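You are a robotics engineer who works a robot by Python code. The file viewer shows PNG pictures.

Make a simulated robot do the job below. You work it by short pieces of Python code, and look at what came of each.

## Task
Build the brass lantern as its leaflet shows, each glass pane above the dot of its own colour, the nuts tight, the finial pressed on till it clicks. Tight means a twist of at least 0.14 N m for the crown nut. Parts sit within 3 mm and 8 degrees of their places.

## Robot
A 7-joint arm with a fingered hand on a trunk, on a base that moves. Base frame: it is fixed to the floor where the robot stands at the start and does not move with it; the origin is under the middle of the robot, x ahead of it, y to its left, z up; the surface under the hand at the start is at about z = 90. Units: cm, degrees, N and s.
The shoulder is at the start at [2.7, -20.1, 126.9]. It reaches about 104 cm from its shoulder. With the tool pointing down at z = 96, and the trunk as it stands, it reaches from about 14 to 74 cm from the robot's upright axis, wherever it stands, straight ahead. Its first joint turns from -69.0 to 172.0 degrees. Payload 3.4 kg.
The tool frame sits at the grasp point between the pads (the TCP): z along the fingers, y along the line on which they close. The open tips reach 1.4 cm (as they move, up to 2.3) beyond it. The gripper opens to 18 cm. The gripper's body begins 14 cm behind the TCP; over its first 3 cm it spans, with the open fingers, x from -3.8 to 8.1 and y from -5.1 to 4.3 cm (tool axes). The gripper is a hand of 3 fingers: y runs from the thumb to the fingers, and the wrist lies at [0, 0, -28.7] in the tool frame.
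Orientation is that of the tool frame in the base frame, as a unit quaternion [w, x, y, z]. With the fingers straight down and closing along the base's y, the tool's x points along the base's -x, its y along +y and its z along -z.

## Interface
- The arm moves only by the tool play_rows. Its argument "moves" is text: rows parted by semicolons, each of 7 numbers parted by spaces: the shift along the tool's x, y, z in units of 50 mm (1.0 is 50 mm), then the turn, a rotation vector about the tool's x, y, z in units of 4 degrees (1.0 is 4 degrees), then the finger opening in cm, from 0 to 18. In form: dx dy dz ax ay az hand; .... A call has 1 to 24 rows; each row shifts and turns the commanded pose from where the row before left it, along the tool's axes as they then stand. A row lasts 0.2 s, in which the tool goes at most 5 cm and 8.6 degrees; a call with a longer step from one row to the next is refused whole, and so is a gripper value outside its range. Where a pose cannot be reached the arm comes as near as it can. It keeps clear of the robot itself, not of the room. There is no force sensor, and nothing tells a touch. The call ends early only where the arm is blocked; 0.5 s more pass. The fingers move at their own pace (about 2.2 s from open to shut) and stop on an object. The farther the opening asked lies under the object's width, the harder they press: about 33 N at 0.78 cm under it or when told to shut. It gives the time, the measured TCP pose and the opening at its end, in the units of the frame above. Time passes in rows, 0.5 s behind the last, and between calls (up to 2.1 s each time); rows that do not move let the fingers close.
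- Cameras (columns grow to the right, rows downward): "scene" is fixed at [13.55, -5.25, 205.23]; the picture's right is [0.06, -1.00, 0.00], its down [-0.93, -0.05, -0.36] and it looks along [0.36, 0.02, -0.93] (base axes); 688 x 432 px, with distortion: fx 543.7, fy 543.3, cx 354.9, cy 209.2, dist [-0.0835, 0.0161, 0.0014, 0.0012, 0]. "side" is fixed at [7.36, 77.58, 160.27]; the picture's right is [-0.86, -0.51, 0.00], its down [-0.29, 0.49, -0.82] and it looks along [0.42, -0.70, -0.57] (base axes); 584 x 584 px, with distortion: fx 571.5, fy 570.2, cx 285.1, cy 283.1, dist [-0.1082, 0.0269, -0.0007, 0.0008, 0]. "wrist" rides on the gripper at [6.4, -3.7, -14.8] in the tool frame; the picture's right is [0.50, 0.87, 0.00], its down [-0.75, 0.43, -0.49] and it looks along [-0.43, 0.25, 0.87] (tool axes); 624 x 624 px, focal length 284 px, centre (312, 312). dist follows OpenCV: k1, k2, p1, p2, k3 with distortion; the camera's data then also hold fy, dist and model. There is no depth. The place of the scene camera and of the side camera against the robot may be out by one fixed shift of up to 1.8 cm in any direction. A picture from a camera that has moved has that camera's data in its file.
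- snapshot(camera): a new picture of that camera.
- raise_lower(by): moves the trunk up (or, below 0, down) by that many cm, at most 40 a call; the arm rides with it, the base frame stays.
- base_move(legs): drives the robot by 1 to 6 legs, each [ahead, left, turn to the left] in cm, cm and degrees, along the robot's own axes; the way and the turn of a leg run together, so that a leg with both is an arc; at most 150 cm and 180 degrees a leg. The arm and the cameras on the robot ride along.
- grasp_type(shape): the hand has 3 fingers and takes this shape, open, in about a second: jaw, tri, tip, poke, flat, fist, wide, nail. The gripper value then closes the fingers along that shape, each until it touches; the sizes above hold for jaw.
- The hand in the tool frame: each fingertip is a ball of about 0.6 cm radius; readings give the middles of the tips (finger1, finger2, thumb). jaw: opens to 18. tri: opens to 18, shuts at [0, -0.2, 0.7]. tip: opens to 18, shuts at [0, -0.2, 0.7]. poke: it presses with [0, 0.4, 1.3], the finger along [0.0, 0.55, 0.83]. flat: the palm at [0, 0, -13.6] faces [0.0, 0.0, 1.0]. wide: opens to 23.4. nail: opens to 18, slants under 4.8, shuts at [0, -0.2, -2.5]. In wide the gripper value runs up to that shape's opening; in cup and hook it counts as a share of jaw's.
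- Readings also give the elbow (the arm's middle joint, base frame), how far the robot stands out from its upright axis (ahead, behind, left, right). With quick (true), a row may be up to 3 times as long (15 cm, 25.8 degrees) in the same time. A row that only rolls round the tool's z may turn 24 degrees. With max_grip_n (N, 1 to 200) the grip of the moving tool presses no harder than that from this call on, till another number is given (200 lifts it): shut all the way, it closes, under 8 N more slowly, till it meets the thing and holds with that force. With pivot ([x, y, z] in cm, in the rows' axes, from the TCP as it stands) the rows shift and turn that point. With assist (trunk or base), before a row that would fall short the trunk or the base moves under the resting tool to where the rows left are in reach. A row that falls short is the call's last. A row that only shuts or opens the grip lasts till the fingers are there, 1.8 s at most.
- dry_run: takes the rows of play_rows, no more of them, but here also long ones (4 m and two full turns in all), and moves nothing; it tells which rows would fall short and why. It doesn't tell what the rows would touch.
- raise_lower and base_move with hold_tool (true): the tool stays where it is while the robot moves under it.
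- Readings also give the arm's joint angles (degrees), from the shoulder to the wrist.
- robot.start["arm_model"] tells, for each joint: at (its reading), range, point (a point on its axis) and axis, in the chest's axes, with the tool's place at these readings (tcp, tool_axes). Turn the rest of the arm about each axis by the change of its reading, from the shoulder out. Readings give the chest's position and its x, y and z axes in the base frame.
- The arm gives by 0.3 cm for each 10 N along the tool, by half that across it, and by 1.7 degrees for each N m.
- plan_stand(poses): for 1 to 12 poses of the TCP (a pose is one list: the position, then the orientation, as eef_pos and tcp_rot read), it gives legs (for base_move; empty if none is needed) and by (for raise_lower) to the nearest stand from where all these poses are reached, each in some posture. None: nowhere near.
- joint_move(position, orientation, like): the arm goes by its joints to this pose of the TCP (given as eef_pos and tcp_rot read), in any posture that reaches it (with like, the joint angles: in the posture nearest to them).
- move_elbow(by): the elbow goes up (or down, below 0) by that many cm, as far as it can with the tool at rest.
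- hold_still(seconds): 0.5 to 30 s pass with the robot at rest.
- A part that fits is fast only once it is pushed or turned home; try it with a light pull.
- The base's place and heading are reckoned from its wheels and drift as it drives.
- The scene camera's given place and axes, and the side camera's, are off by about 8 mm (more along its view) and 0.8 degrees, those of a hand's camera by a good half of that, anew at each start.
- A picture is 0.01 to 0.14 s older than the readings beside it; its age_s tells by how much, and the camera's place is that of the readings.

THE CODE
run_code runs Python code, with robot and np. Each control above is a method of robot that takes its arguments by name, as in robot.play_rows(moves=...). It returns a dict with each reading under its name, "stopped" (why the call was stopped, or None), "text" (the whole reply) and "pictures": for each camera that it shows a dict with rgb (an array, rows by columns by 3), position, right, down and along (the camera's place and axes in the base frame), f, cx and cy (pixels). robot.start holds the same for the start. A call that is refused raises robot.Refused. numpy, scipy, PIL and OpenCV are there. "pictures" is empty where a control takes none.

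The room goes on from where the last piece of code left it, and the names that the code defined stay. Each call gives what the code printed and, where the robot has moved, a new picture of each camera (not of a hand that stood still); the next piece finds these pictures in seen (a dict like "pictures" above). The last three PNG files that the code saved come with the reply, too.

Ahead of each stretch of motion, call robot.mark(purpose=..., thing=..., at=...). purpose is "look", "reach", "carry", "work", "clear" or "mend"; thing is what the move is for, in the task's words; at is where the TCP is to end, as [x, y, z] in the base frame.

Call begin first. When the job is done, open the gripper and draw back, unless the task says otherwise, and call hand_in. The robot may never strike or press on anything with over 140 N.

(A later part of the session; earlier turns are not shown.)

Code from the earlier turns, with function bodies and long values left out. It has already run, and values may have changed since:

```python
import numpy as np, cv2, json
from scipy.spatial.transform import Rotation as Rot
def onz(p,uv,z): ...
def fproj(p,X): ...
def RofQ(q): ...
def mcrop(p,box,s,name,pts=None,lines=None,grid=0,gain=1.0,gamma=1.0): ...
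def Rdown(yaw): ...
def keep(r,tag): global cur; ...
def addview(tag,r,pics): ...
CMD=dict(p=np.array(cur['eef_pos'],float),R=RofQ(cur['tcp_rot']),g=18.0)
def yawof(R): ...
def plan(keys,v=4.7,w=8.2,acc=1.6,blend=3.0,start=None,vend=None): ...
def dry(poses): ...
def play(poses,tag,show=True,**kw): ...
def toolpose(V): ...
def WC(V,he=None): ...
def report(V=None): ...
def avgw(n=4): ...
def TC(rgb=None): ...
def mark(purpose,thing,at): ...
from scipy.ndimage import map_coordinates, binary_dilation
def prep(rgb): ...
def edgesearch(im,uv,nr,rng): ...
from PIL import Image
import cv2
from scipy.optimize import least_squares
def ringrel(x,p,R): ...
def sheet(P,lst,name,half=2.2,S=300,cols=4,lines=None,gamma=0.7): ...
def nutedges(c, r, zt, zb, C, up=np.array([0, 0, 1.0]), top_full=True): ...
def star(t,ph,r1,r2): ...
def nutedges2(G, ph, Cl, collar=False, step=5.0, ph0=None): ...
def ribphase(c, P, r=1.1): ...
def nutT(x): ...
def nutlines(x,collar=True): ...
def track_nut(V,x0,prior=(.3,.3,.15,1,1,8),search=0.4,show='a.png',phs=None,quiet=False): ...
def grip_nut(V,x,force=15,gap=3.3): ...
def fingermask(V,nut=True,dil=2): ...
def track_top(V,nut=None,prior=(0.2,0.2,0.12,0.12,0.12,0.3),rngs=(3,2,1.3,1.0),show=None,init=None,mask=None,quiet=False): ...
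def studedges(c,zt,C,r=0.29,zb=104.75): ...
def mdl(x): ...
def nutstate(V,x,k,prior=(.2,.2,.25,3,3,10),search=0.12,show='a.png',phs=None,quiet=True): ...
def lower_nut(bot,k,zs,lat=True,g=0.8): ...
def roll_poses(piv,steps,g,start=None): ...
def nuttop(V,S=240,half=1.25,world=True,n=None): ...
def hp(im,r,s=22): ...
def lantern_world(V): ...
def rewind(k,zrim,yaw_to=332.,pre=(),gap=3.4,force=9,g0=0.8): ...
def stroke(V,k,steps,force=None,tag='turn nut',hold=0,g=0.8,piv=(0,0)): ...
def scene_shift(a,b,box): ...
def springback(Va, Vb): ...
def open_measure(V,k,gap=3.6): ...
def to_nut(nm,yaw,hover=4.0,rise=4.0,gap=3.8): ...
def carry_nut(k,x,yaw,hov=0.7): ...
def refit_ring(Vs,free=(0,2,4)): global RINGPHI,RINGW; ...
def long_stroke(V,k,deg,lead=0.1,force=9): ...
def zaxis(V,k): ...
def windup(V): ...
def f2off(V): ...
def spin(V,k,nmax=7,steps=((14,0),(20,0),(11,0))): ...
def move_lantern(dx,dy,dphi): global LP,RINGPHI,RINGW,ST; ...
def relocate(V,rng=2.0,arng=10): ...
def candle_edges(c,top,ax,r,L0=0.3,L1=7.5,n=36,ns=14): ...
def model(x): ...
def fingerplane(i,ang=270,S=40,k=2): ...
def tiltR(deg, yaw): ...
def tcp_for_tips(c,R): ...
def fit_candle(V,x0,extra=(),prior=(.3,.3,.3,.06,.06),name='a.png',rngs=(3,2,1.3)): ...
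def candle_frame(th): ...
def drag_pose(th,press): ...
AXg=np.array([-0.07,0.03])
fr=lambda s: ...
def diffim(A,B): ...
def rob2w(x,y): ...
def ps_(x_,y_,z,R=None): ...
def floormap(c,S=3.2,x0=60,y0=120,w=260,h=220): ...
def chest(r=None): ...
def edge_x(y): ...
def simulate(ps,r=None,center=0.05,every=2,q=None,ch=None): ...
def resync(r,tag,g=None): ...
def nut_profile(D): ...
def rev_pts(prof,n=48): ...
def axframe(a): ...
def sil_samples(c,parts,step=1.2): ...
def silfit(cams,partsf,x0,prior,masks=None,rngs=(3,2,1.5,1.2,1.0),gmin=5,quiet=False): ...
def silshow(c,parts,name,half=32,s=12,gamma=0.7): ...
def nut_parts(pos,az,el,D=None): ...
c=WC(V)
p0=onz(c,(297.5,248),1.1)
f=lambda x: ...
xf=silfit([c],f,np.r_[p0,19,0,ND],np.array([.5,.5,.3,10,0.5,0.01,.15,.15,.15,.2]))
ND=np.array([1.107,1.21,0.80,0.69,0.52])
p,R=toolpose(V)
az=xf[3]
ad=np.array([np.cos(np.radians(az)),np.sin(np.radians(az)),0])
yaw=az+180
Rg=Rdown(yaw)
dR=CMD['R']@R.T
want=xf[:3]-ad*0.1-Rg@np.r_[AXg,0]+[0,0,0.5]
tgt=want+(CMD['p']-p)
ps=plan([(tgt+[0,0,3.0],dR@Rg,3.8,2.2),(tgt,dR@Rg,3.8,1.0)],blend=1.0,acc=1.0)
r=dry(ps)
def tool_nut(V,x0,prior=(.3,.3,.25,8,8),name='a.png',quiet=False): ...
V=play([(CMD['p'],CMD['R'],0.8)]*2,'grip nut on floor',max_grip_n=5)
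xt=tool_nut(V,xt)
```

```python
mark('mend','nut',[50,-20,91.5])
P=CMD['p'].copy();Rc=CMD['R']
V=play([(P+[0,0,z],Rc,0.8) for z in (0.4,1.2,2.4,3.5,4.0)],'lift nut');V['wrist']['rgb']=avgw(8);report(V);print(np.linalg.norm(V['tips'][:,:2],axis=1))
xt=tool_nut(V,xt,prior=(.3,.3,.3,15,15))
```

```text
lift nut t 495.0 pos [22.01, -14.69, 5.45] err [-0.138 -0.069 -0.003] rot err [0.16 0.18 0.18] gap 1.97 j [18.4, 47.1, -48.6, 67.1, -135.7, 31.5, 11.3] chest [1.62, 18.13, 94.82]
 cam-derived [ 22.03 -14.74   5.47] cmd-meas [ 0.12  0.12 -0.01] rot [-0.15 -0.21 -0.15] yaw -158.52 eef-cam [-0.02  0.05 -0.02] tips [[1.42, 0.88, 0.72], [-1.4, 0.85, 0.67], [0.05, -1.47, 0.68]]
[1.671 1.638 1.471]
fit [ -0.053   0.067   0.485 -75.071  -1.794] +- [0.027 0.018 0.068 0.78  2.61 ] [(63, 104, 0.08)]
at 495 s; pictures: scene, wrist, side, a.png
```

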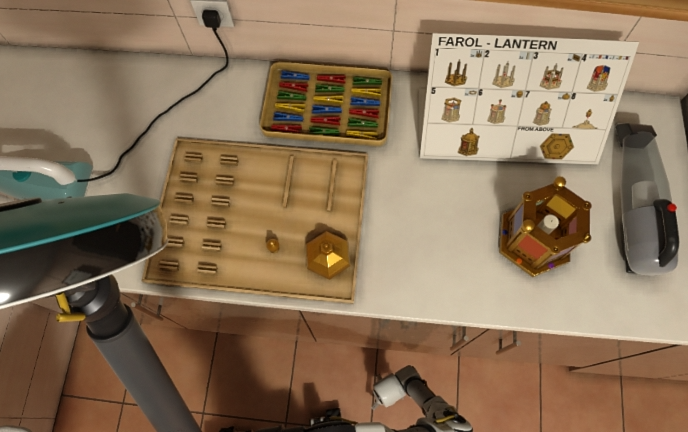

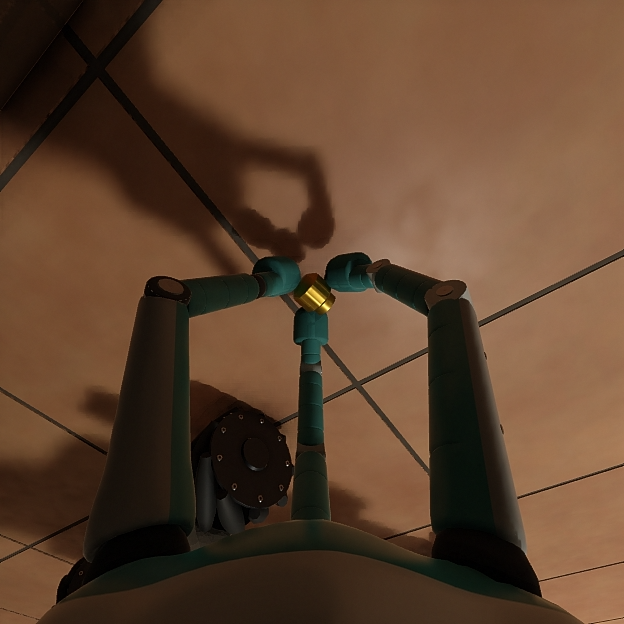

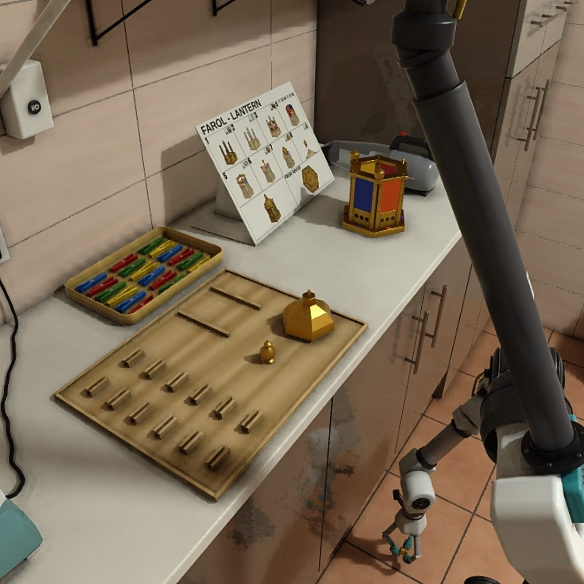

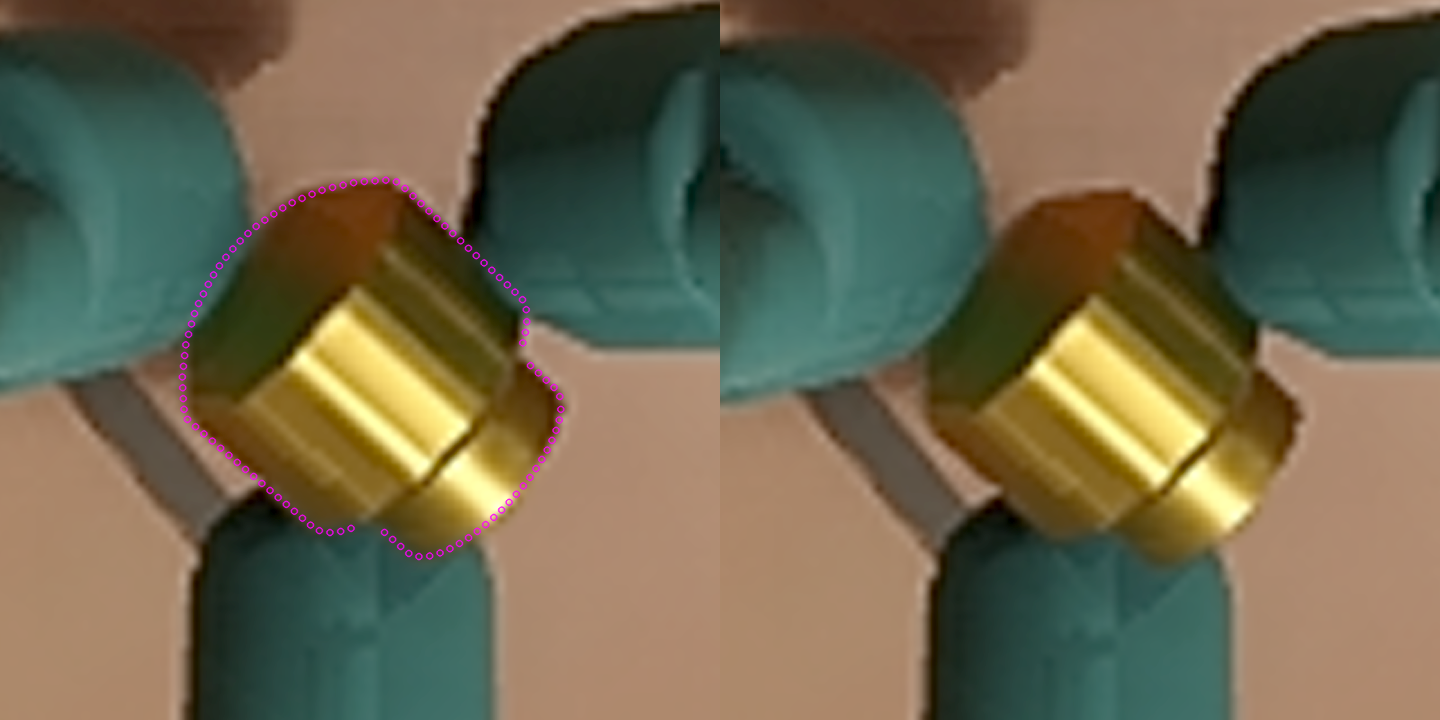

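```python
def trunk(by,tag):
    global V
    r=robot.raise_lower(by=by);keep(r,tag);Rm=RofQ(r['tcp_rot']);y=CMD['yaw'];y=y+(yawof(Rm)-y+180)%360-180
    CMD.update(p=np.array(r['eef_pos']),R=Rm,yaw=y);print(tag,r['stopped'],r['time'],r['eef_pos'],'elbow',r['elbow'],r['joint angles'],r['chest position'],r['fingertips'])
    V=addview(tag,r,robot.snapshot(camera='wrist')['pictures']);V['cmd']=dict(CMD);V['wrist']['rgb']=avgw(8);return V
imA=V['wrist']['rgb'];V=trunk(14,'trunk up')
xt=tool_nut(V,xt,prior=(.3,.3,.3,15,15))
box=(270,250,355,335)
Image.fromarray(np.hstack([mcrop(dict(TC(),rgb=im),box,8,None,gamma=0.7,grid=10) for im in (imA,V['wrist']['rgb'])])).save('b.png')
```

```text
trunk up None 497.4 [22.11, -14.78, 19.34] elbow [6.65, -25.73, 79.04] [11.0, 43.0, -48.5, 58.8, -129.2, 34.5, 2.1] [-6.02, 16.54, 108.83] [[1.32, 0.82, 0.81], [-1.38, 0.72, 0.73], [0.05, -1.47, 0.68]]
fit [ -0.024   0.079   0.491 -75.267   0.55 ] +- [0.026 0.017 0.066 0.757 2.461] [(65, 106, 0.14)]
at 497 s; pictures: scene, wrist, side, a.png, b.png
```

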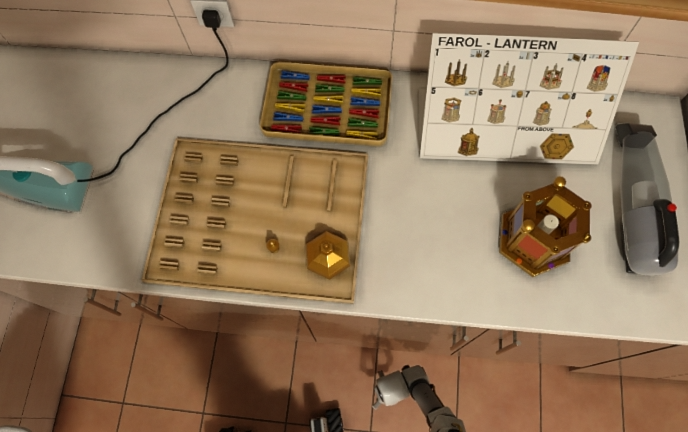

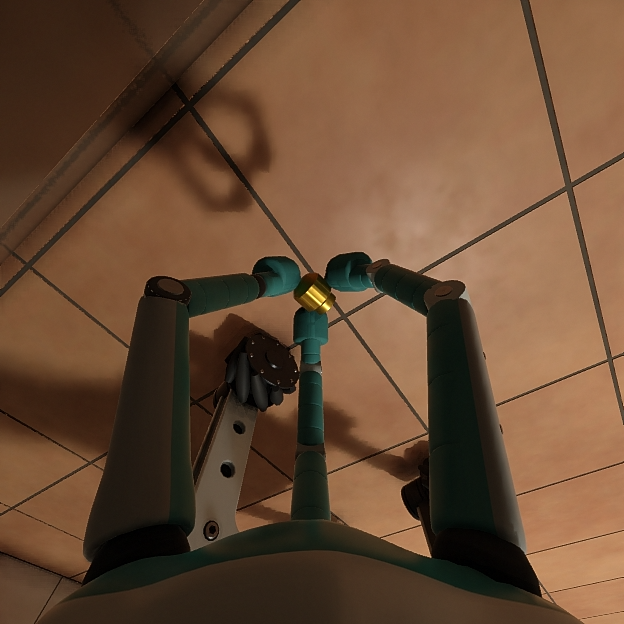

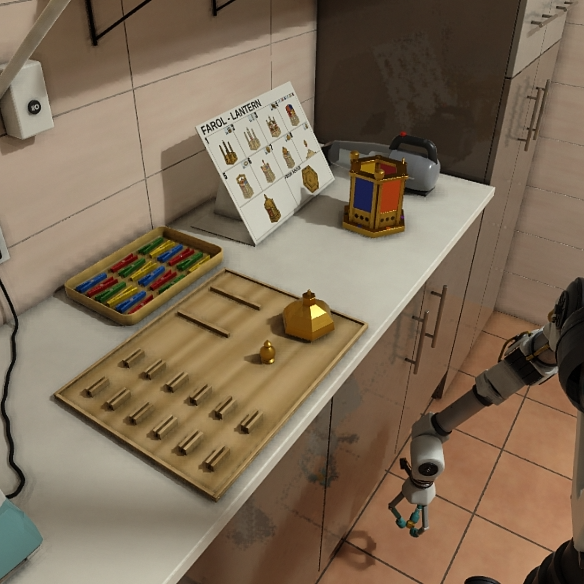

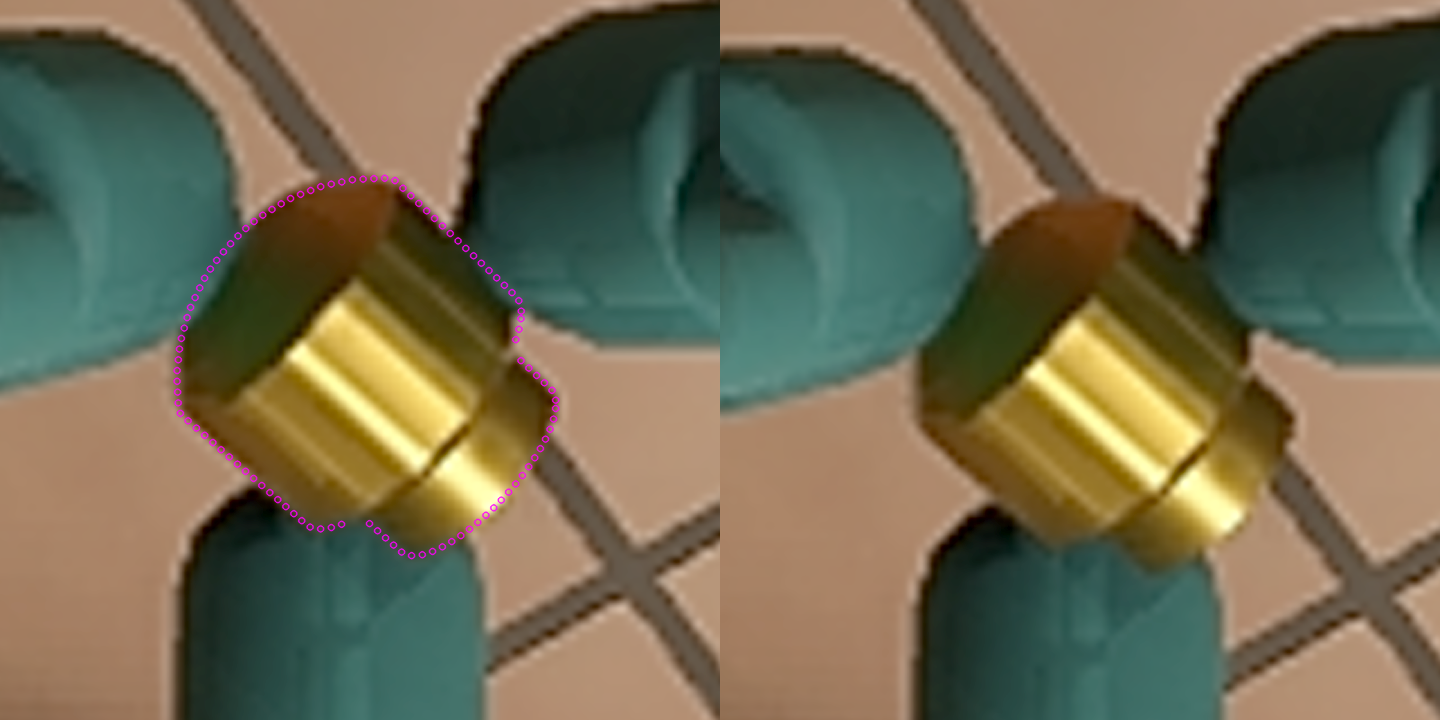

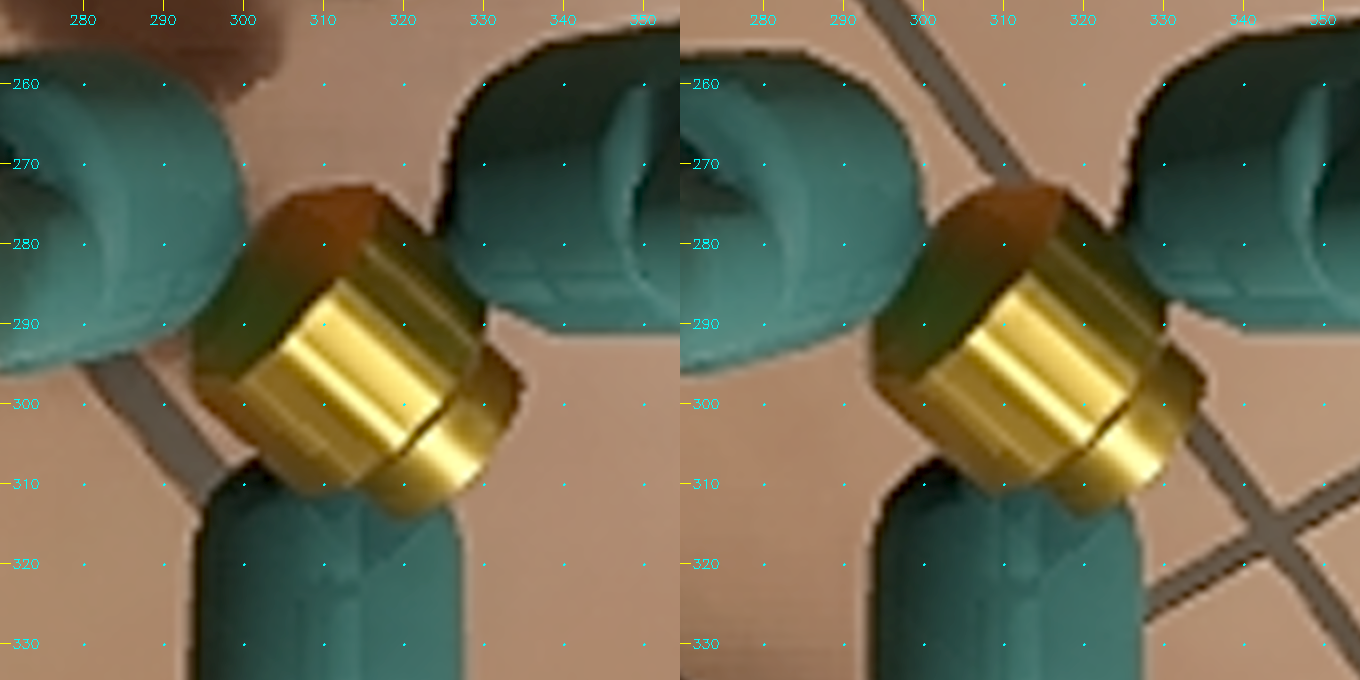

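```python
print(cur['time'],cur['eef_pos'],xt)
imA=V['wrist']['rgb'];V=trunk(24,'trunk up')
xt=tool_nut(V,xt,prior=(.3,.3,.3,15,15))
Image.fromarray(np.hstack([mcrop(dict(TC(),rgb=im),box,8,None,gamma=0.7,grid=10) for im in (imA,V['wrist']['rgb'])])).save('b.png')
```

```text
497.4 [22.11, -14.78, 19.34] [ -0.024   0.079   0.491 -75.267   0.55 ]
trunk up None 500.8 [22.12, -14.73, 43.27] elbow [5.3, -24.39, 102.42] [9.8, 40.1, -56.5, 49.8, -121.2, 34.4, -2.5] [-11.6, 15.25, 132.91] [[1.32, 0.82, 0.81], [-1.38, 0.72, 0.73], [0.05, -1.47, 0.68]]
fit [  0.035   0.015   0.32  -75.245   0.122] +- [0.024 0.015 0.059 0.704 2.269] [(65, 107, 0.12)]
at 501 s; pictures: scene, wrist, side, a.png, b.png
```

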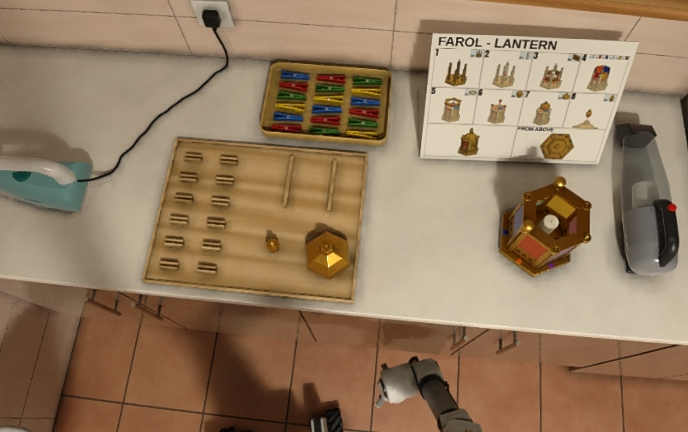

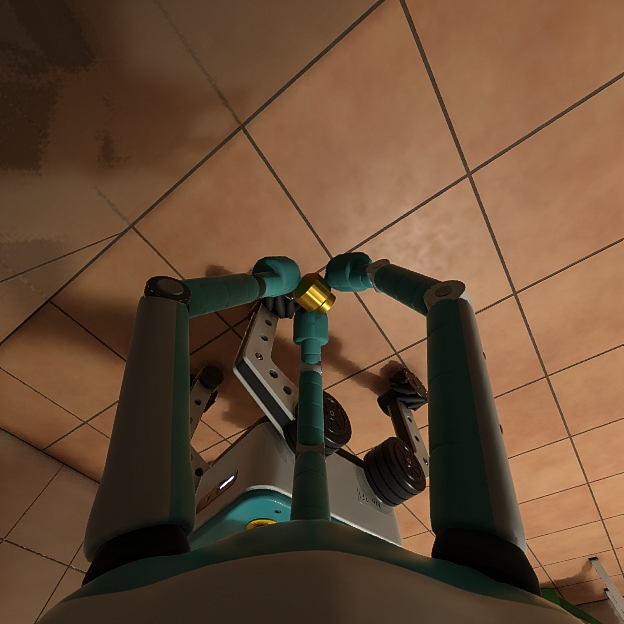

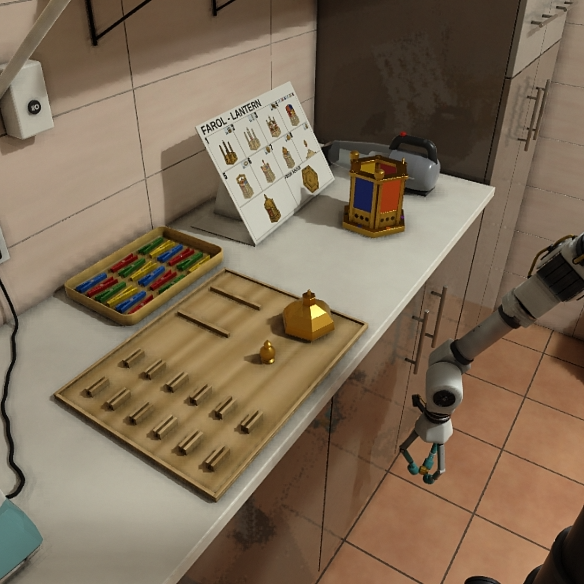

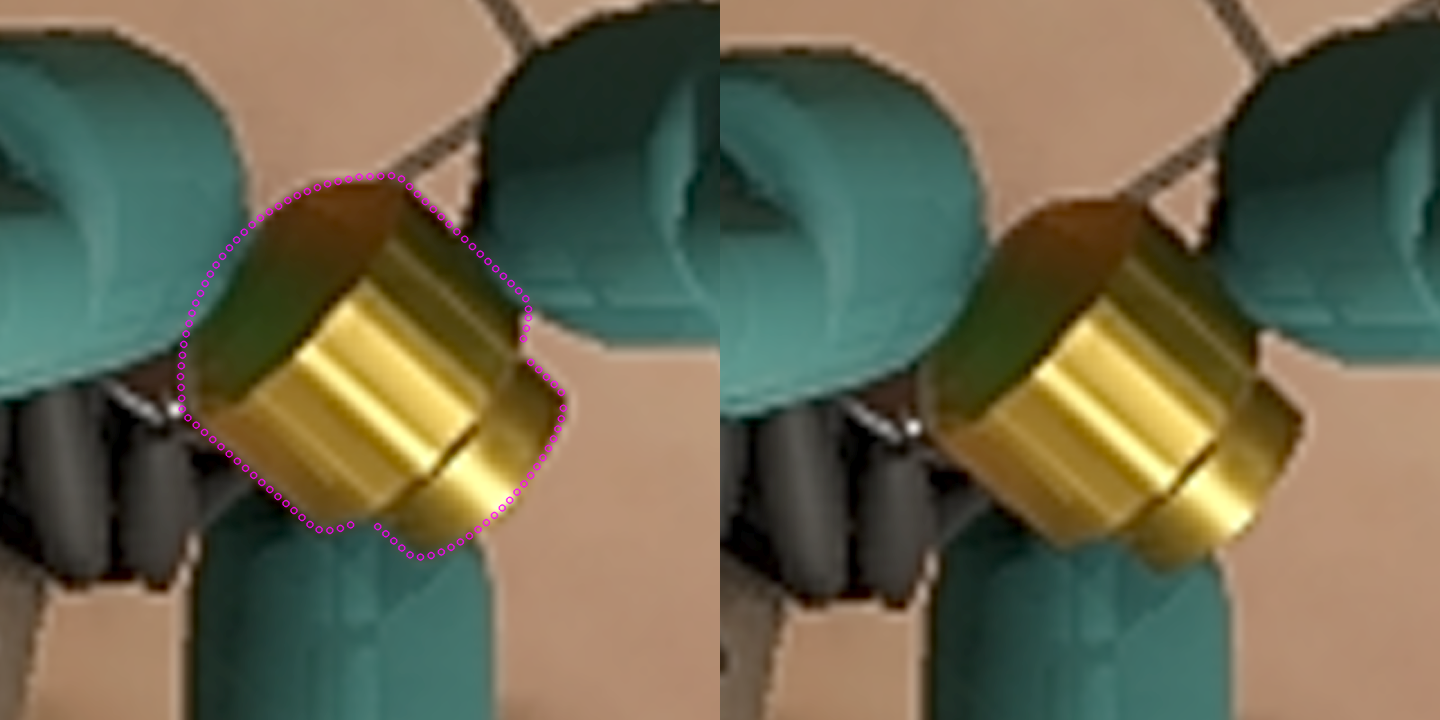

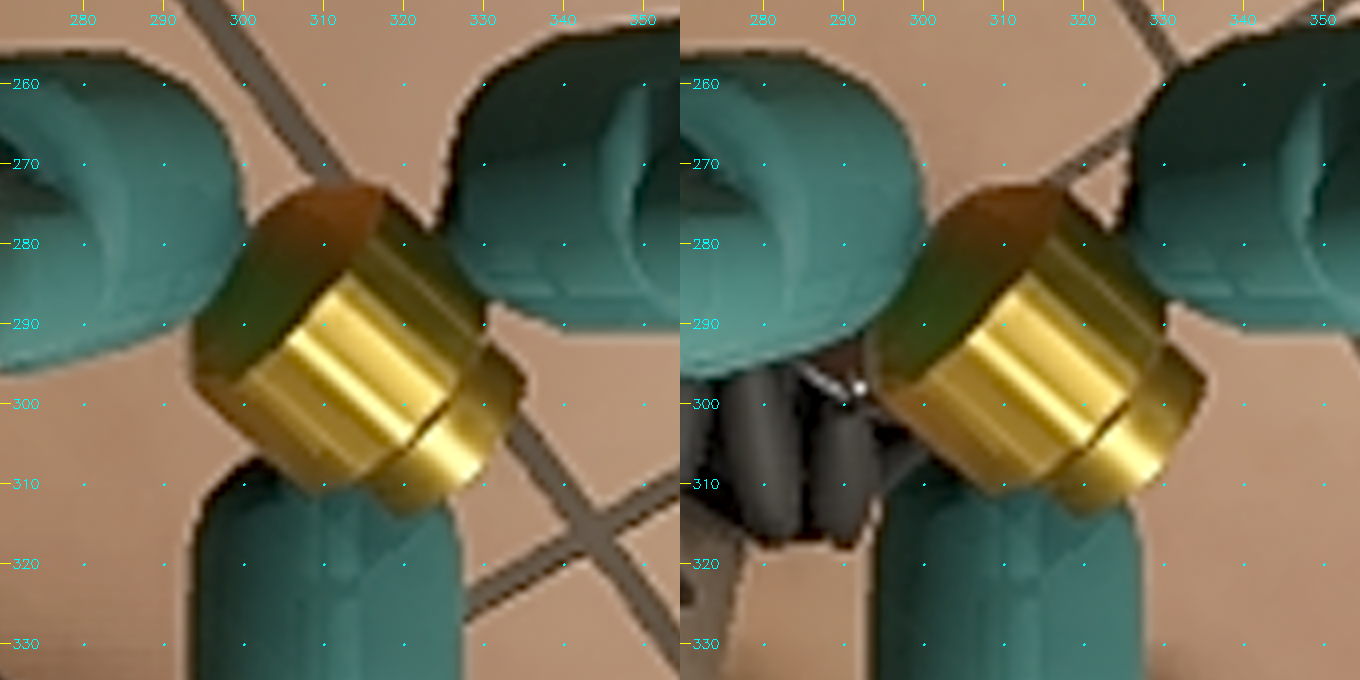

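```python
NC=np.array([0.0,0.05,0.42]);az_,el_=np.radians([-75.2,1.0]);NA=np.array([np.cos(el_)*np.cos(az_),np.cos(el_)*np.sin(az_),np.sin(el_)])
TIPS=np.array([[1.36,0.84,0.74],[-1.38,0.77,0.70],[0.05,-1.47,0.68]])+np.r_[AXg,0]
def Rlow(psi,beta,roll):
    """tool pointing to azimuth psi, beta below level; the tool direction at angle `roll` (in its xy plane) is uppermost"""
    ps_,b,ro=np.radians([psi,beta,roll]);z=np.array([np.cos(b)*np.cos(ps_),np.cos(b)*np.sin(ps_),-np.sin(b)]);up=np.array([np.sin(b)*np.cos(ps_),np.sin(b)*np.sin(ps_),np.cos(b)])
    s=np.cross(z,up);return np.c_[up*np.cos(ro)-s*np.sin(ro),up*np.sin(ro)+s*np.cos(ro),z]
def lows(R,dr=0):
    u=R[2];ua=u@NA;nut=u@NC-1.295*ua-0.8*np.sqrt(1-ua*ua)
    balls=[];joints=[]
    for t,a in zip(TIPS,(30,150,270)):
        e=np.array([np.cos(np.radians(a)),np.sin(np.radians(a)),0]);w=np.array([-e[1],e[0],0])
        balls.append(u@(t+e*dr)-0.68);J=e*(5.65+dr*0.5)+[0,0,-6.7];joints.append(u@J-0.8*np.sqrt(1-(u@w)**2)-0.9*abs(u@w))
    return np.degrees(np.arccos(ua)),nut,np.array(balls),np.array(joints)
for beta in (20,22,24,26):
    for roll in (-90,-86,-82,-78):
        t,n,b,j=lows(Rlow(0,beta,roll));fl=min(n,b.min());print(beta,roll,'tilt %.1f nut %.2f'%(t,n-fl),'balls',(b-fl)[:2].round(2),'joints',(j-fl)[:2].round(2))
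print(np.linalg.det(Rlow(0,22,-90)),Rlow(0,90,-90).round(2),Rdown(180).round(2))
```

```text
20 -90 tilt 25.5 nut 0.05 balls [0.   0.08] joints [0.19 0.19]
20 -86 tilt 23.5 nut 0.07 balls [0.1 0. ] joints [ 0.54 -0.12]
20 -82 tilt 22.0 nut 0.16 balls [0.28 0.  ] joints [ 0.98 -0.33]
20 -78 tilt 21.2 nut 0.25 balls [0.46 0.  ] joints [ 1.43 -0.52]
22 -90 tilt 27.2 nut 0.04 balls [0.   0.08] joints [0.45 0.45]
22 -86 tilt 25.3 nut 0.06 balls [0.1 0. ] joints [0.8  0.15]
22 -82 tilt 23.9 nut 0.15 balls [0.27 0.  ] joints [ 1.23 -0.06]
22 -78 tilt 23.2 nut 0.24 balls [0.45 0.  ] joints [ 1.67 -0.25]
24 -90 tilt 28.8 nut 0.04 balls [0.   0.08] joints [0.72 0.72]
24 -86 tilt 27.1 nut 0.05 balls [0.09 0.  ] joints [1.05 0.42]
24 -82 tilt 25.9 nut 0.14 balls [0.27 0.  ] joints [1.48 0.22]
24 -78 tilt 25.1 nut 0.23 balls [0.44 0.  ] joints [1.91 0.03]
26 -90 tilt 30.5 nut 0.04 balls [0.   0.08] joints [0.98 0.98]
26 -86 tilt 28.9 nut 0.05 balls [0.09 0.  ] joints [1.31 0.69]
26 -82 tilt 27.8 nut 0.13 balls [0.26 0.  ] joints [1.72 0.49]
26 -78 tilt 27.1 nut 0.22 balls [0.43 0.  ] joints [2.14 0.3 ]
0.9999999999999999 [[ 0. -1.  0.]
 [-1. -0.  0.]
 [ 0. -0. -1.]] [[-0. -1.  0.]
 [-1.  0.  0.]
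 [-0.  0. -1.]]
at 501 s; pictures: none, as the robot has not moved
```

```python
def slerp_path(keys,v=4.6,w=8.2,acc=1.5,blend=3.0,start=None):
    """keys (pos,R,gap[,vmax]); general orientations, rounded corners"""
    s=start or CMD;Ps=[s['p']]+[np.array(k[0],float) for k in keys];Rs=[s['R']]+[k[1] for k in keys];Gs=[s['g']]+[k[2] for k in keys]
    Q=[Rot.from_matrix(R).as_quat() for R in Rs]
    for i in range(1,len(Q)):
        if Q[i]@Q[i-1]<0: Q[i]=-Q[i]
    kk=v/w;ds=0.02;X=[];VM=[]
    for i,k in enumerate(keys):
        rv_=Rot.from_matrix(Rs[i+1]@Rs[i].T).as_rotvec();L=max(np.linalg.norm(Ps[i+1]-Ps[i]),kk*np.degrees(np.linalg.norm(rv_)),0.04);n=max(2,int(L/ds));t=np.arange(n)[:,None]/n
        q=(Rot.from_rotvec(t*rv_)*Rot.from_quat(Q[i])).as_quat();q*=np.sign(q@(Q[i]+Q[i+1]))[:,None]
        X.append(np.c_[Ps[i]+(Ps[i+1]-Ps[i])*t,q,Gs[i]+(Gs[i+1]-Gs[i])*t]);VM.append(np.full(n,k[3] if len(k)>3 else v))
    X=np.vstack(X+[np.r_[Ps[-1],Q[-1],Gs[-1]][None]]);VM=np.r_[np.concatenate(VM),VM[-1][-1]]
    if blend>0 and len(keys)>1:
        m=min(int(blend/ds),len(X)-2);Xp=np.vstack([2*X[0]-X[m:0:-1],X,2*X[-1]-X[-2:-m-2:-1]]);ker=np.r_[np.arange(1,m+2),np.arange(m,0,-1)].astype(float);ker/=ker.sum()
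        X=np.array([np.convolve(Xp[:,j],ker,'valid') for j in range(X.shape[1])]).T
    X[:,3:7]/=np.linalg.norm(X[:,3:7],axis=1)[:,None]
    dl=np.maximum(np.maximum(np.linalg.norm(np.diff(X[:,:3],axis=0),axis=1),kk*np.degrees(2*np.linalg.norm(np.diff(X[:,3:7],axis=0),axis=1))),1e-5)
    vv=VM.copy();vv[0]=min(vv[0],0.5);vv[-1]=min(vv[-1],0.3)
    for i in range(1,len(vv)): vv[i]=min(vv[i],np.sqrt(vv[i-1]**2+2*acc*dl[i-1]))
    for i in range(len(vv)-2,-1,-1): vv[i]=min(vv[i],np.sqrt(vv[i+1]**2+2*acc*dl[i]))
    T=np.r_[0,np.cumsum(dl/(0.5*(vv[1:]+vv[:-1])))];n=int(np.ceil(T[-1]-1e-6));ts=np.arange(1,n+1)*T[-1]/n
    Y=np.array([np.interp(ts,T,X[:,j]) for j in range(X.shape[1])]).T
    return [(y[:3],Rot.from_quat(y[3:7]).as_matrix(),float(np.clip(y[7],0,18))) for y in Y]
for psi in (-25,-5):
    Rf=Rlow(psi,22,-86);Qp=np.array([51.,-21,93.8])
    ps=slerp_path([(np.array([22.,-18,70]),Rlow(8,86,-90),0.8),(np.array([23.5,-20,97]),Rlow(0,82,-88),0.8),(np.array([36.,-20,100]),Rlow(psi*0.6,56,-86),0.8),(Qp+[-1.5,0,2.2],Rlow(psi,27,-86),0.8),(Qp,Rf,0.8,2.0)],blend=3.5,acc=1.3)
    print('psi',psi);out=simulate(ps,every=3);r=dry(ps)
```

```text
psi -25
[ 22. -15.  44.] elbow [  5. -25. 103.] wrist [ 22. -15.  73.] q [  10.   42.  -58.   52. -120.   34.   -1.] err 0.00
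[ 22. -16.  55.] elbow [  5. -33. 111.] wrist [ 21. -16.  84.] q [   9.   58.  -60.   79. -126.   41.   22.] err 0.00
[ 22. -18.  68.] elbow [  5. -39. 122.] wrist [ 20. -18.  97.] q [   8.   77.  -56.  104. -124.   46.   38.] err 0.00
[ 23. -19.  82.] elbow [  4. -41. 134.] wrist [ 20. -19. 111.] q [  11.   94.  -52.  120. -115.   48.   44.] err 0.00
[ 24. -20.  96.] elbow [ -0. -39. 146.] wrist [ 20. -20. 124.] q [ 17. 114. -49. 129. -97.  46.  39.] err 0.00
[ 34. -20.  99.] elbow [  0. -40. 143.] wrist [ 20. -17. 125.] q [  22.  108.  -42.  133. -122.   53.   70.] err 0.00
[ 44. -21.  98.] elbow [  5. -40. 130.] wrist [ 23. -12. 115.] q [  21.   86.  -42.  131. -160.   72.   88.] err 0.00
[ 50. -21.  95.] elbow [ 10. -37. 124.] wrist [ 24.  -8. 108.] q [  41.   75.  -69.  124. -164.   81.   99.] err 14.16
[ 51. -21.  94.] elbow [ 12. -37. 125.] wrist [ 24.  -7. 107.] q [  52.   74.  -83.  123. -164.   83.  103.] err 15.59
23 rows; dry: would fall short: row 20, 21, 22, 23 (row 20: joint 5 at its end (1 is at the shoulder); short by 1.9 cm and 4.0 degrees; another posture of the arm reaches the last pose; with assist the robot looks for a place from which the rows are in reach)
fingertips at the last pose, as now bent (base frame): [[50.9, -22.4, 93.0], [52.0, -19.8, 92.9], [52.2, -21.3, 95.0]]
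psi -5
[ 22. -15.  44.] elbow [  5. -25. 103.] wrist [ 22. -15.  73.] q [  10.   42.  -58.   52. -120.   34.   -1.] err 0.00
[ 22. -16.  54.] elbow [  5. -33. 111.] wrist [ 21. -16.  83.] q [   9.   58.  -60.   79. -126.   41.   21.] err 0.00
[ 22. -18.  68.] elbow [  5. -39. 121.] wrist [ 20. -18.  96.] q [   8.   76.  -57.  102. -125.   46.   37.] err 0.00
[ 23. -19.  81.] elbow [  4. -41. 133.] wrist [ 20. -19. 110.] q [  10.   93.  -53.  119. -116.   48.   44.] err 0.00
[ 23. -20.  94.] elbow [  0. -40. 145.] wrist [ 20. -20. 123.] q [ 16. 112. -49. 129. -99.  47.  40.] err 0.00
[ 33. -20.  99.] elbow [ -1. -40. 145.] wrist [ 20. -19. 125.] q [  23.  112.  -47.  131. -117.   42.   56.] err 0.00
[ 44. -21.  98.] elbow [  2. -41. 136.] wrist [ 22. -19. 115.] q [  32.   97.  -58.  129. -162.   46.   84.] err 0.00
[ 51. -21.  94.] elbow [  5. -40. 129.] wrist [ 21. -15. 109.] q [  30.   87.  -62.  126. -164.   55.  100.] err 17.83
[ 51. -21.  94.] elbow [  6. -40. 128.] wrist [ 21. -14. 108.] q [  26.   85.  -60.  126. -164.   56.  101.] err 20.08
23 rows; dry: every row is in reach
fingertips at the last pose, as now bent (base frame): [[51.5, -22.3, 92.9], [51.6, -19.5, 92.9], [52.3, -20.8, 95.0]]
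at 501 s; pictures: scene, wrist, side
```

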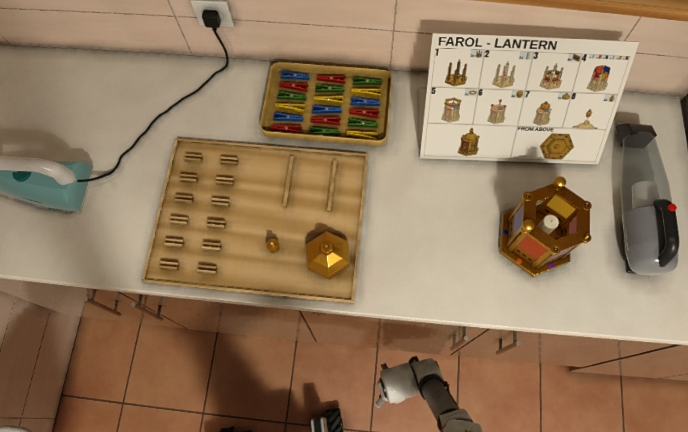

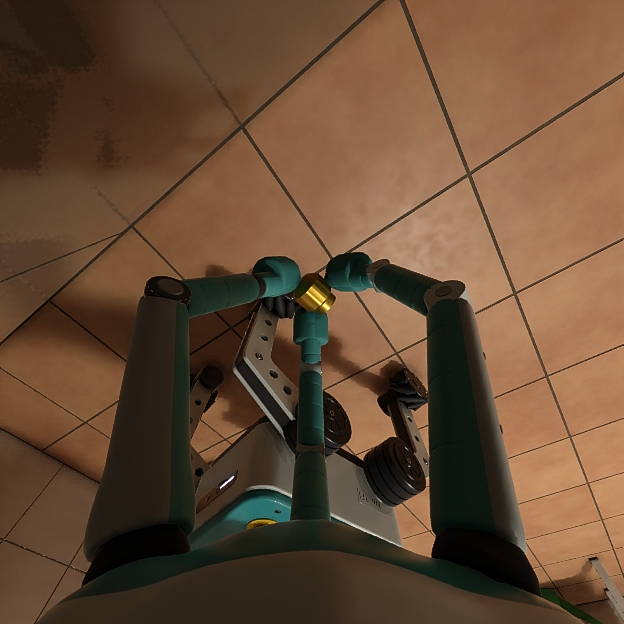

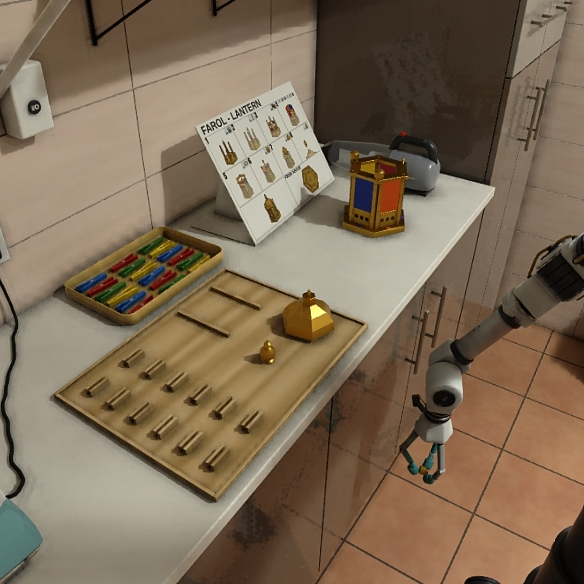

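```python
def lowpath(psi,Qp):
    Rf=Rlow(psi,22,-86);b=np.array([np.cos(np.radians(psi)),np.sin(np.radians(psi)),0])
    return slerp_path([(np.array([22.,-19,70]),Rlow(21+(psi-21)*0.5,88,-90),0.8),(np.array([24.,-22,97]),Rlow(psi+12,78,-88),0.8),(np.array([37.,-20,100]),Rlow(psi+10,52,-86),0.8),(Qp-b*1.2+[0,0,2.2],Rlow(psi+2,27,-86),0.8),(Qp,Rf,0.8,2.0)],blend=3.5,acc=1.3)
for psi,Qp in ((40,np.array([50.,-18,93.8])),(52,np.array([48.,-16,93.8]))):
    ps=lowpath(psi,Qp);print('psi',psi);out=simulate(ps,every=2);r=dry(ps)
```

```text
psi 40
[ 22. -15.  44.] elbow [  6. -25. 103.] wrist [ 22. -15.  73.] q [  10.   42.  -58.   52. -120.   34.   -2.] err 0.00
[ 22. -16.  50.] elbow [  6. -30. 107.] wrist [ 22. -16.  79.] q [  11.   51.  -61.   67. -123.   38.    7.] err 0.00
[ 22. -17.  59.] elbow [  6. -35. 114.] wrist [ 22. -18.  87.] q [  11.   64.  -62.   86. -123.   43.   12.] err 0.00
[ 22. -19.  67.] elbow [  5. -39. 121.] wrist [ 21. -19.  96.] q [  12.   76.  -61.  100. -120.   45.   13.] err 0.00
[ 22. -20.  76.] elbow [  4. -41. 129.] wrist [ 21. -21. 105.] q [  13.   88.  -59.  110. -112.   44.    6.] err 0.00
[ 23. -21.  85.] elbow [  2. -41. 138.] wrist [ 20. -23. 113.] q [ 14. 102. -58. 117. -99.  38.  -9.] err 0.00
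[ 24. -22.  94.] elbow [ -1. -39. 147.] wrist [ 20. -26. 122.] q [ 18. 115. -60. 121. -79.  35. -33.] err 0.00
[ 29. -21.  98.] elbow [ -5. -40. 145.] wrist [ 22. -30. 125.] q [ 32. 115. -70. 117. -60.  33. -57.] err 0.00
[ 37. -20. 100.] elbow [ -5. -42. 139.] wrist [ 26. -34. 122.] q [ 48. 108. -84. 109. -40.  30. -79.] err 0.00
[ 45. -19.  98.] elbow [ -2. -42. 133.] wrist [ 28. -35. 115.] q [  69.  100. -111.  105.   -4.   21. -115.] err 0.00
[ 49. -19.  96.] elbow [  1. -41. 131.] wrist [ 30. -36. 108.] q [  80.   94. -126.  105.   41.   21. -157.] err 0.00
[ 50. -18.  94.] elbow [  4. -41. 130.] wrist [ 30. -35. 105.] q [  69.   90. -119.  104.   60.   26. -172.] err 1.23
23 rows; dry: every row is in reach
fingertips at the last pose, as now bent (base frame): [[51.4, -18.7, 92.9], [49.5, -16.6, 92.9], [51.0, -17.0, 95.0]]
psi 52
[ 22. -15.  44.] elbow [  6. -25. 103.] wrist [ 22. -15.  73.] q [  10.   42.  -58.   52. -120.   34.   -2.] err 0.00
[ 22. -16.  50.] elbow [  6. -30. 107.] wrist [ 22. -16.  79.] q [  11.   52.  -61.   67. -122.   38.    5.] err 0.00
[ 22. -17.  59.] elbow [  6. -35. 114.] wrist [ 22. -18.  87.] q [  11.   64.  -62.   85. -123.   42.    9.] err 0.00
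[ 22. -19.  67.] elbow [  5. -39. 121.] wrist [ 21. -19.  96.] q [  13.   76.  -61.   99. -119.   45.    7.] err 0.00
[ 22. -20.  76.] elbow [  4. -41. 130.] wrist [ 21. -21. 105.] q [  14.   88.  -60.  110. -111.   43.   -3.] err 0.00
[ 23. -21.  85.] elbow [  2. -41. 138.] wrist [ 21. -24. 113.] q [ 15. 102. -59. 116. -96.  39. -21.] err 0.00
[ 24. -22.  94.] elbow [ -2. -40. 146.] wrist [ 21. -26. 122.] q [ 20. 114. -61. 120. -76.  37. -47.] err 0.00
[ 29. -21.  98.] elbow [ -4. -41. 144.] wrist [ 24. -31. 125.] q [ 33. 113. -69. 113. -55.  40. -72.] err 0.00
[ 37. -20. 100.] elbow [ -3. -42. 138.] wrist [ 29. -36. 122.] q [ 44. 105. -79. 103. -36.  40. -92.] err 0.00
[ 43. -18.  98.] elbow [  0. -42. 134.] wrist [ 31. -37. 115.] q [  52.   97.  -95.   98.   -6.   34. -118.] err 0.00
[ 47. -17.  96.] elbow [  3. -41. 131.] wrist [ 32. -38. 108.] q [  52.   91.  -99.   96.   20.   34. -141.] err 0.00
[ 48. -16.  94.] elbow [  5. -40. 129.] wrist [ 32. -37. 105.] q [  45.   88.  -96.   95.   33.   36. -153.] err 0.00
23 rows; dry: every row is in reach
fingertips at the last pose, as now bent (base frame): [[49.6, -16.3, 92.9], [47.3, -14.7, 92.9], [48.8, -14.8, 95.0]]
at 501 s; pictures: scene, wrist, side
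```

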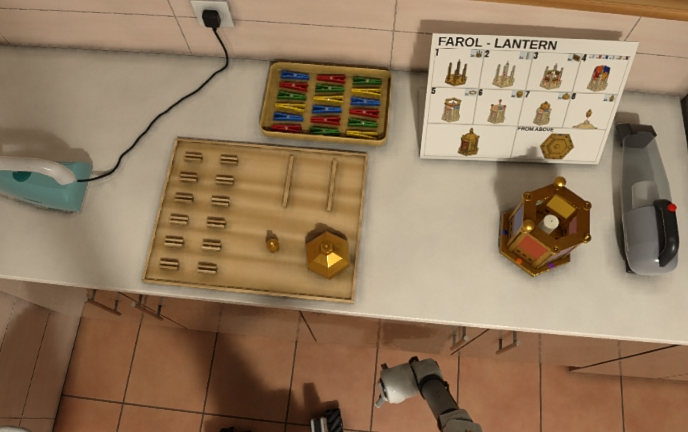

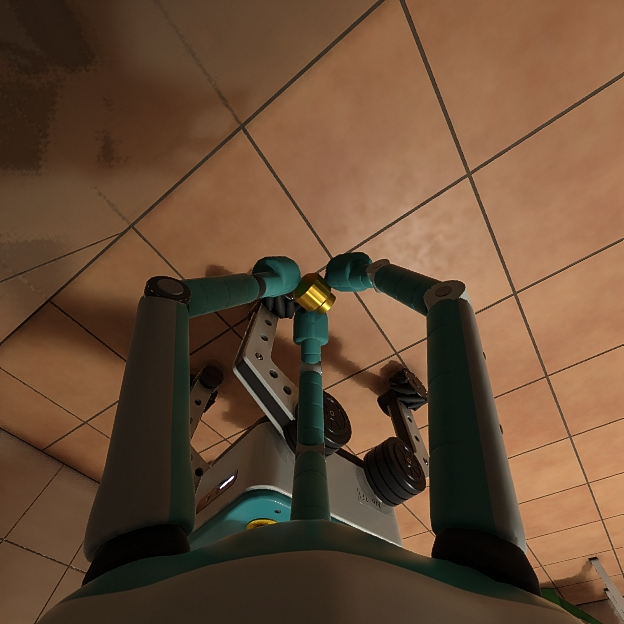

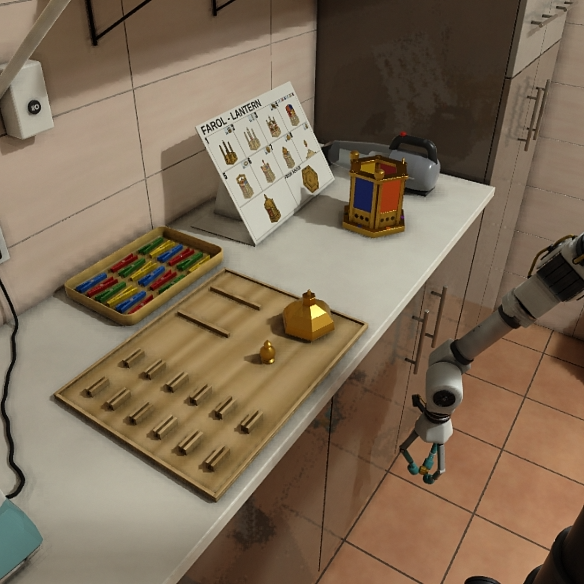

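```python
psi=55;Qp=np.array([47.,-14.5,93.5]);Rf=Rlow(psi,22,-86);print(lows(Rf))
mark('mend','nut',[47,-14.5,91.5])
ps=lowpath(psi,Qp);r=dry(ps);assert 'every row is in reach' in r['text']
V=play(ps,'nut over counter');V['wrist']['rgb']=avgw(8);report(V);print(cur['elbow'])
xt=tool_nut(V,xt,prior=(.3,.3,.1,15,15))
```

```text
(np.float64(25.299754658414194), np.float64(-1.7162534985583675), array([-1.678, -1.776,  0.396]), array([-0.979, -1.623,  6.879]))
23 rows; dry: every row is in reach
fingertips at the last pose, as now bent (base frame): [[48.6, -14.8, 92.6], [46.2, -13.3, 92.6], [47.8, -13.3, 94.7]]
nut over counter t 506.1 pos [47.26, -14.46, 93.48] err [ 0.26  0.04 -0.02] rot err [-0.26  0.4  -0.16] gap 2.04 j [46.8, 87.7, -97.4, 96.9, 29.5, 35.5, -152.4] chest [-11.62, 15.0, 132.82]
 cam-derived [ 47.21 -14.43  93.32] cmd-meas [-0.21 -0.07  0.18] rot [ 0.31 -0.38  0.25] yaw -115.2 eef-cam [ 0.05 -0.03  0.16] tips [[1.38, 0.82, 0.81], [-1.38, 0.72, 0.73], [0.0, -1.5, 0.57]]
[5.24, -40.3, 129.4]
fit [ -0.063   0.064   0.442 -73.768   2.899] +- [0.024 0.014 0.058 0.847 2.052] [(63, 105, 0.13)]
at 506 s; pictures: scene, wrist, side, a.png
```

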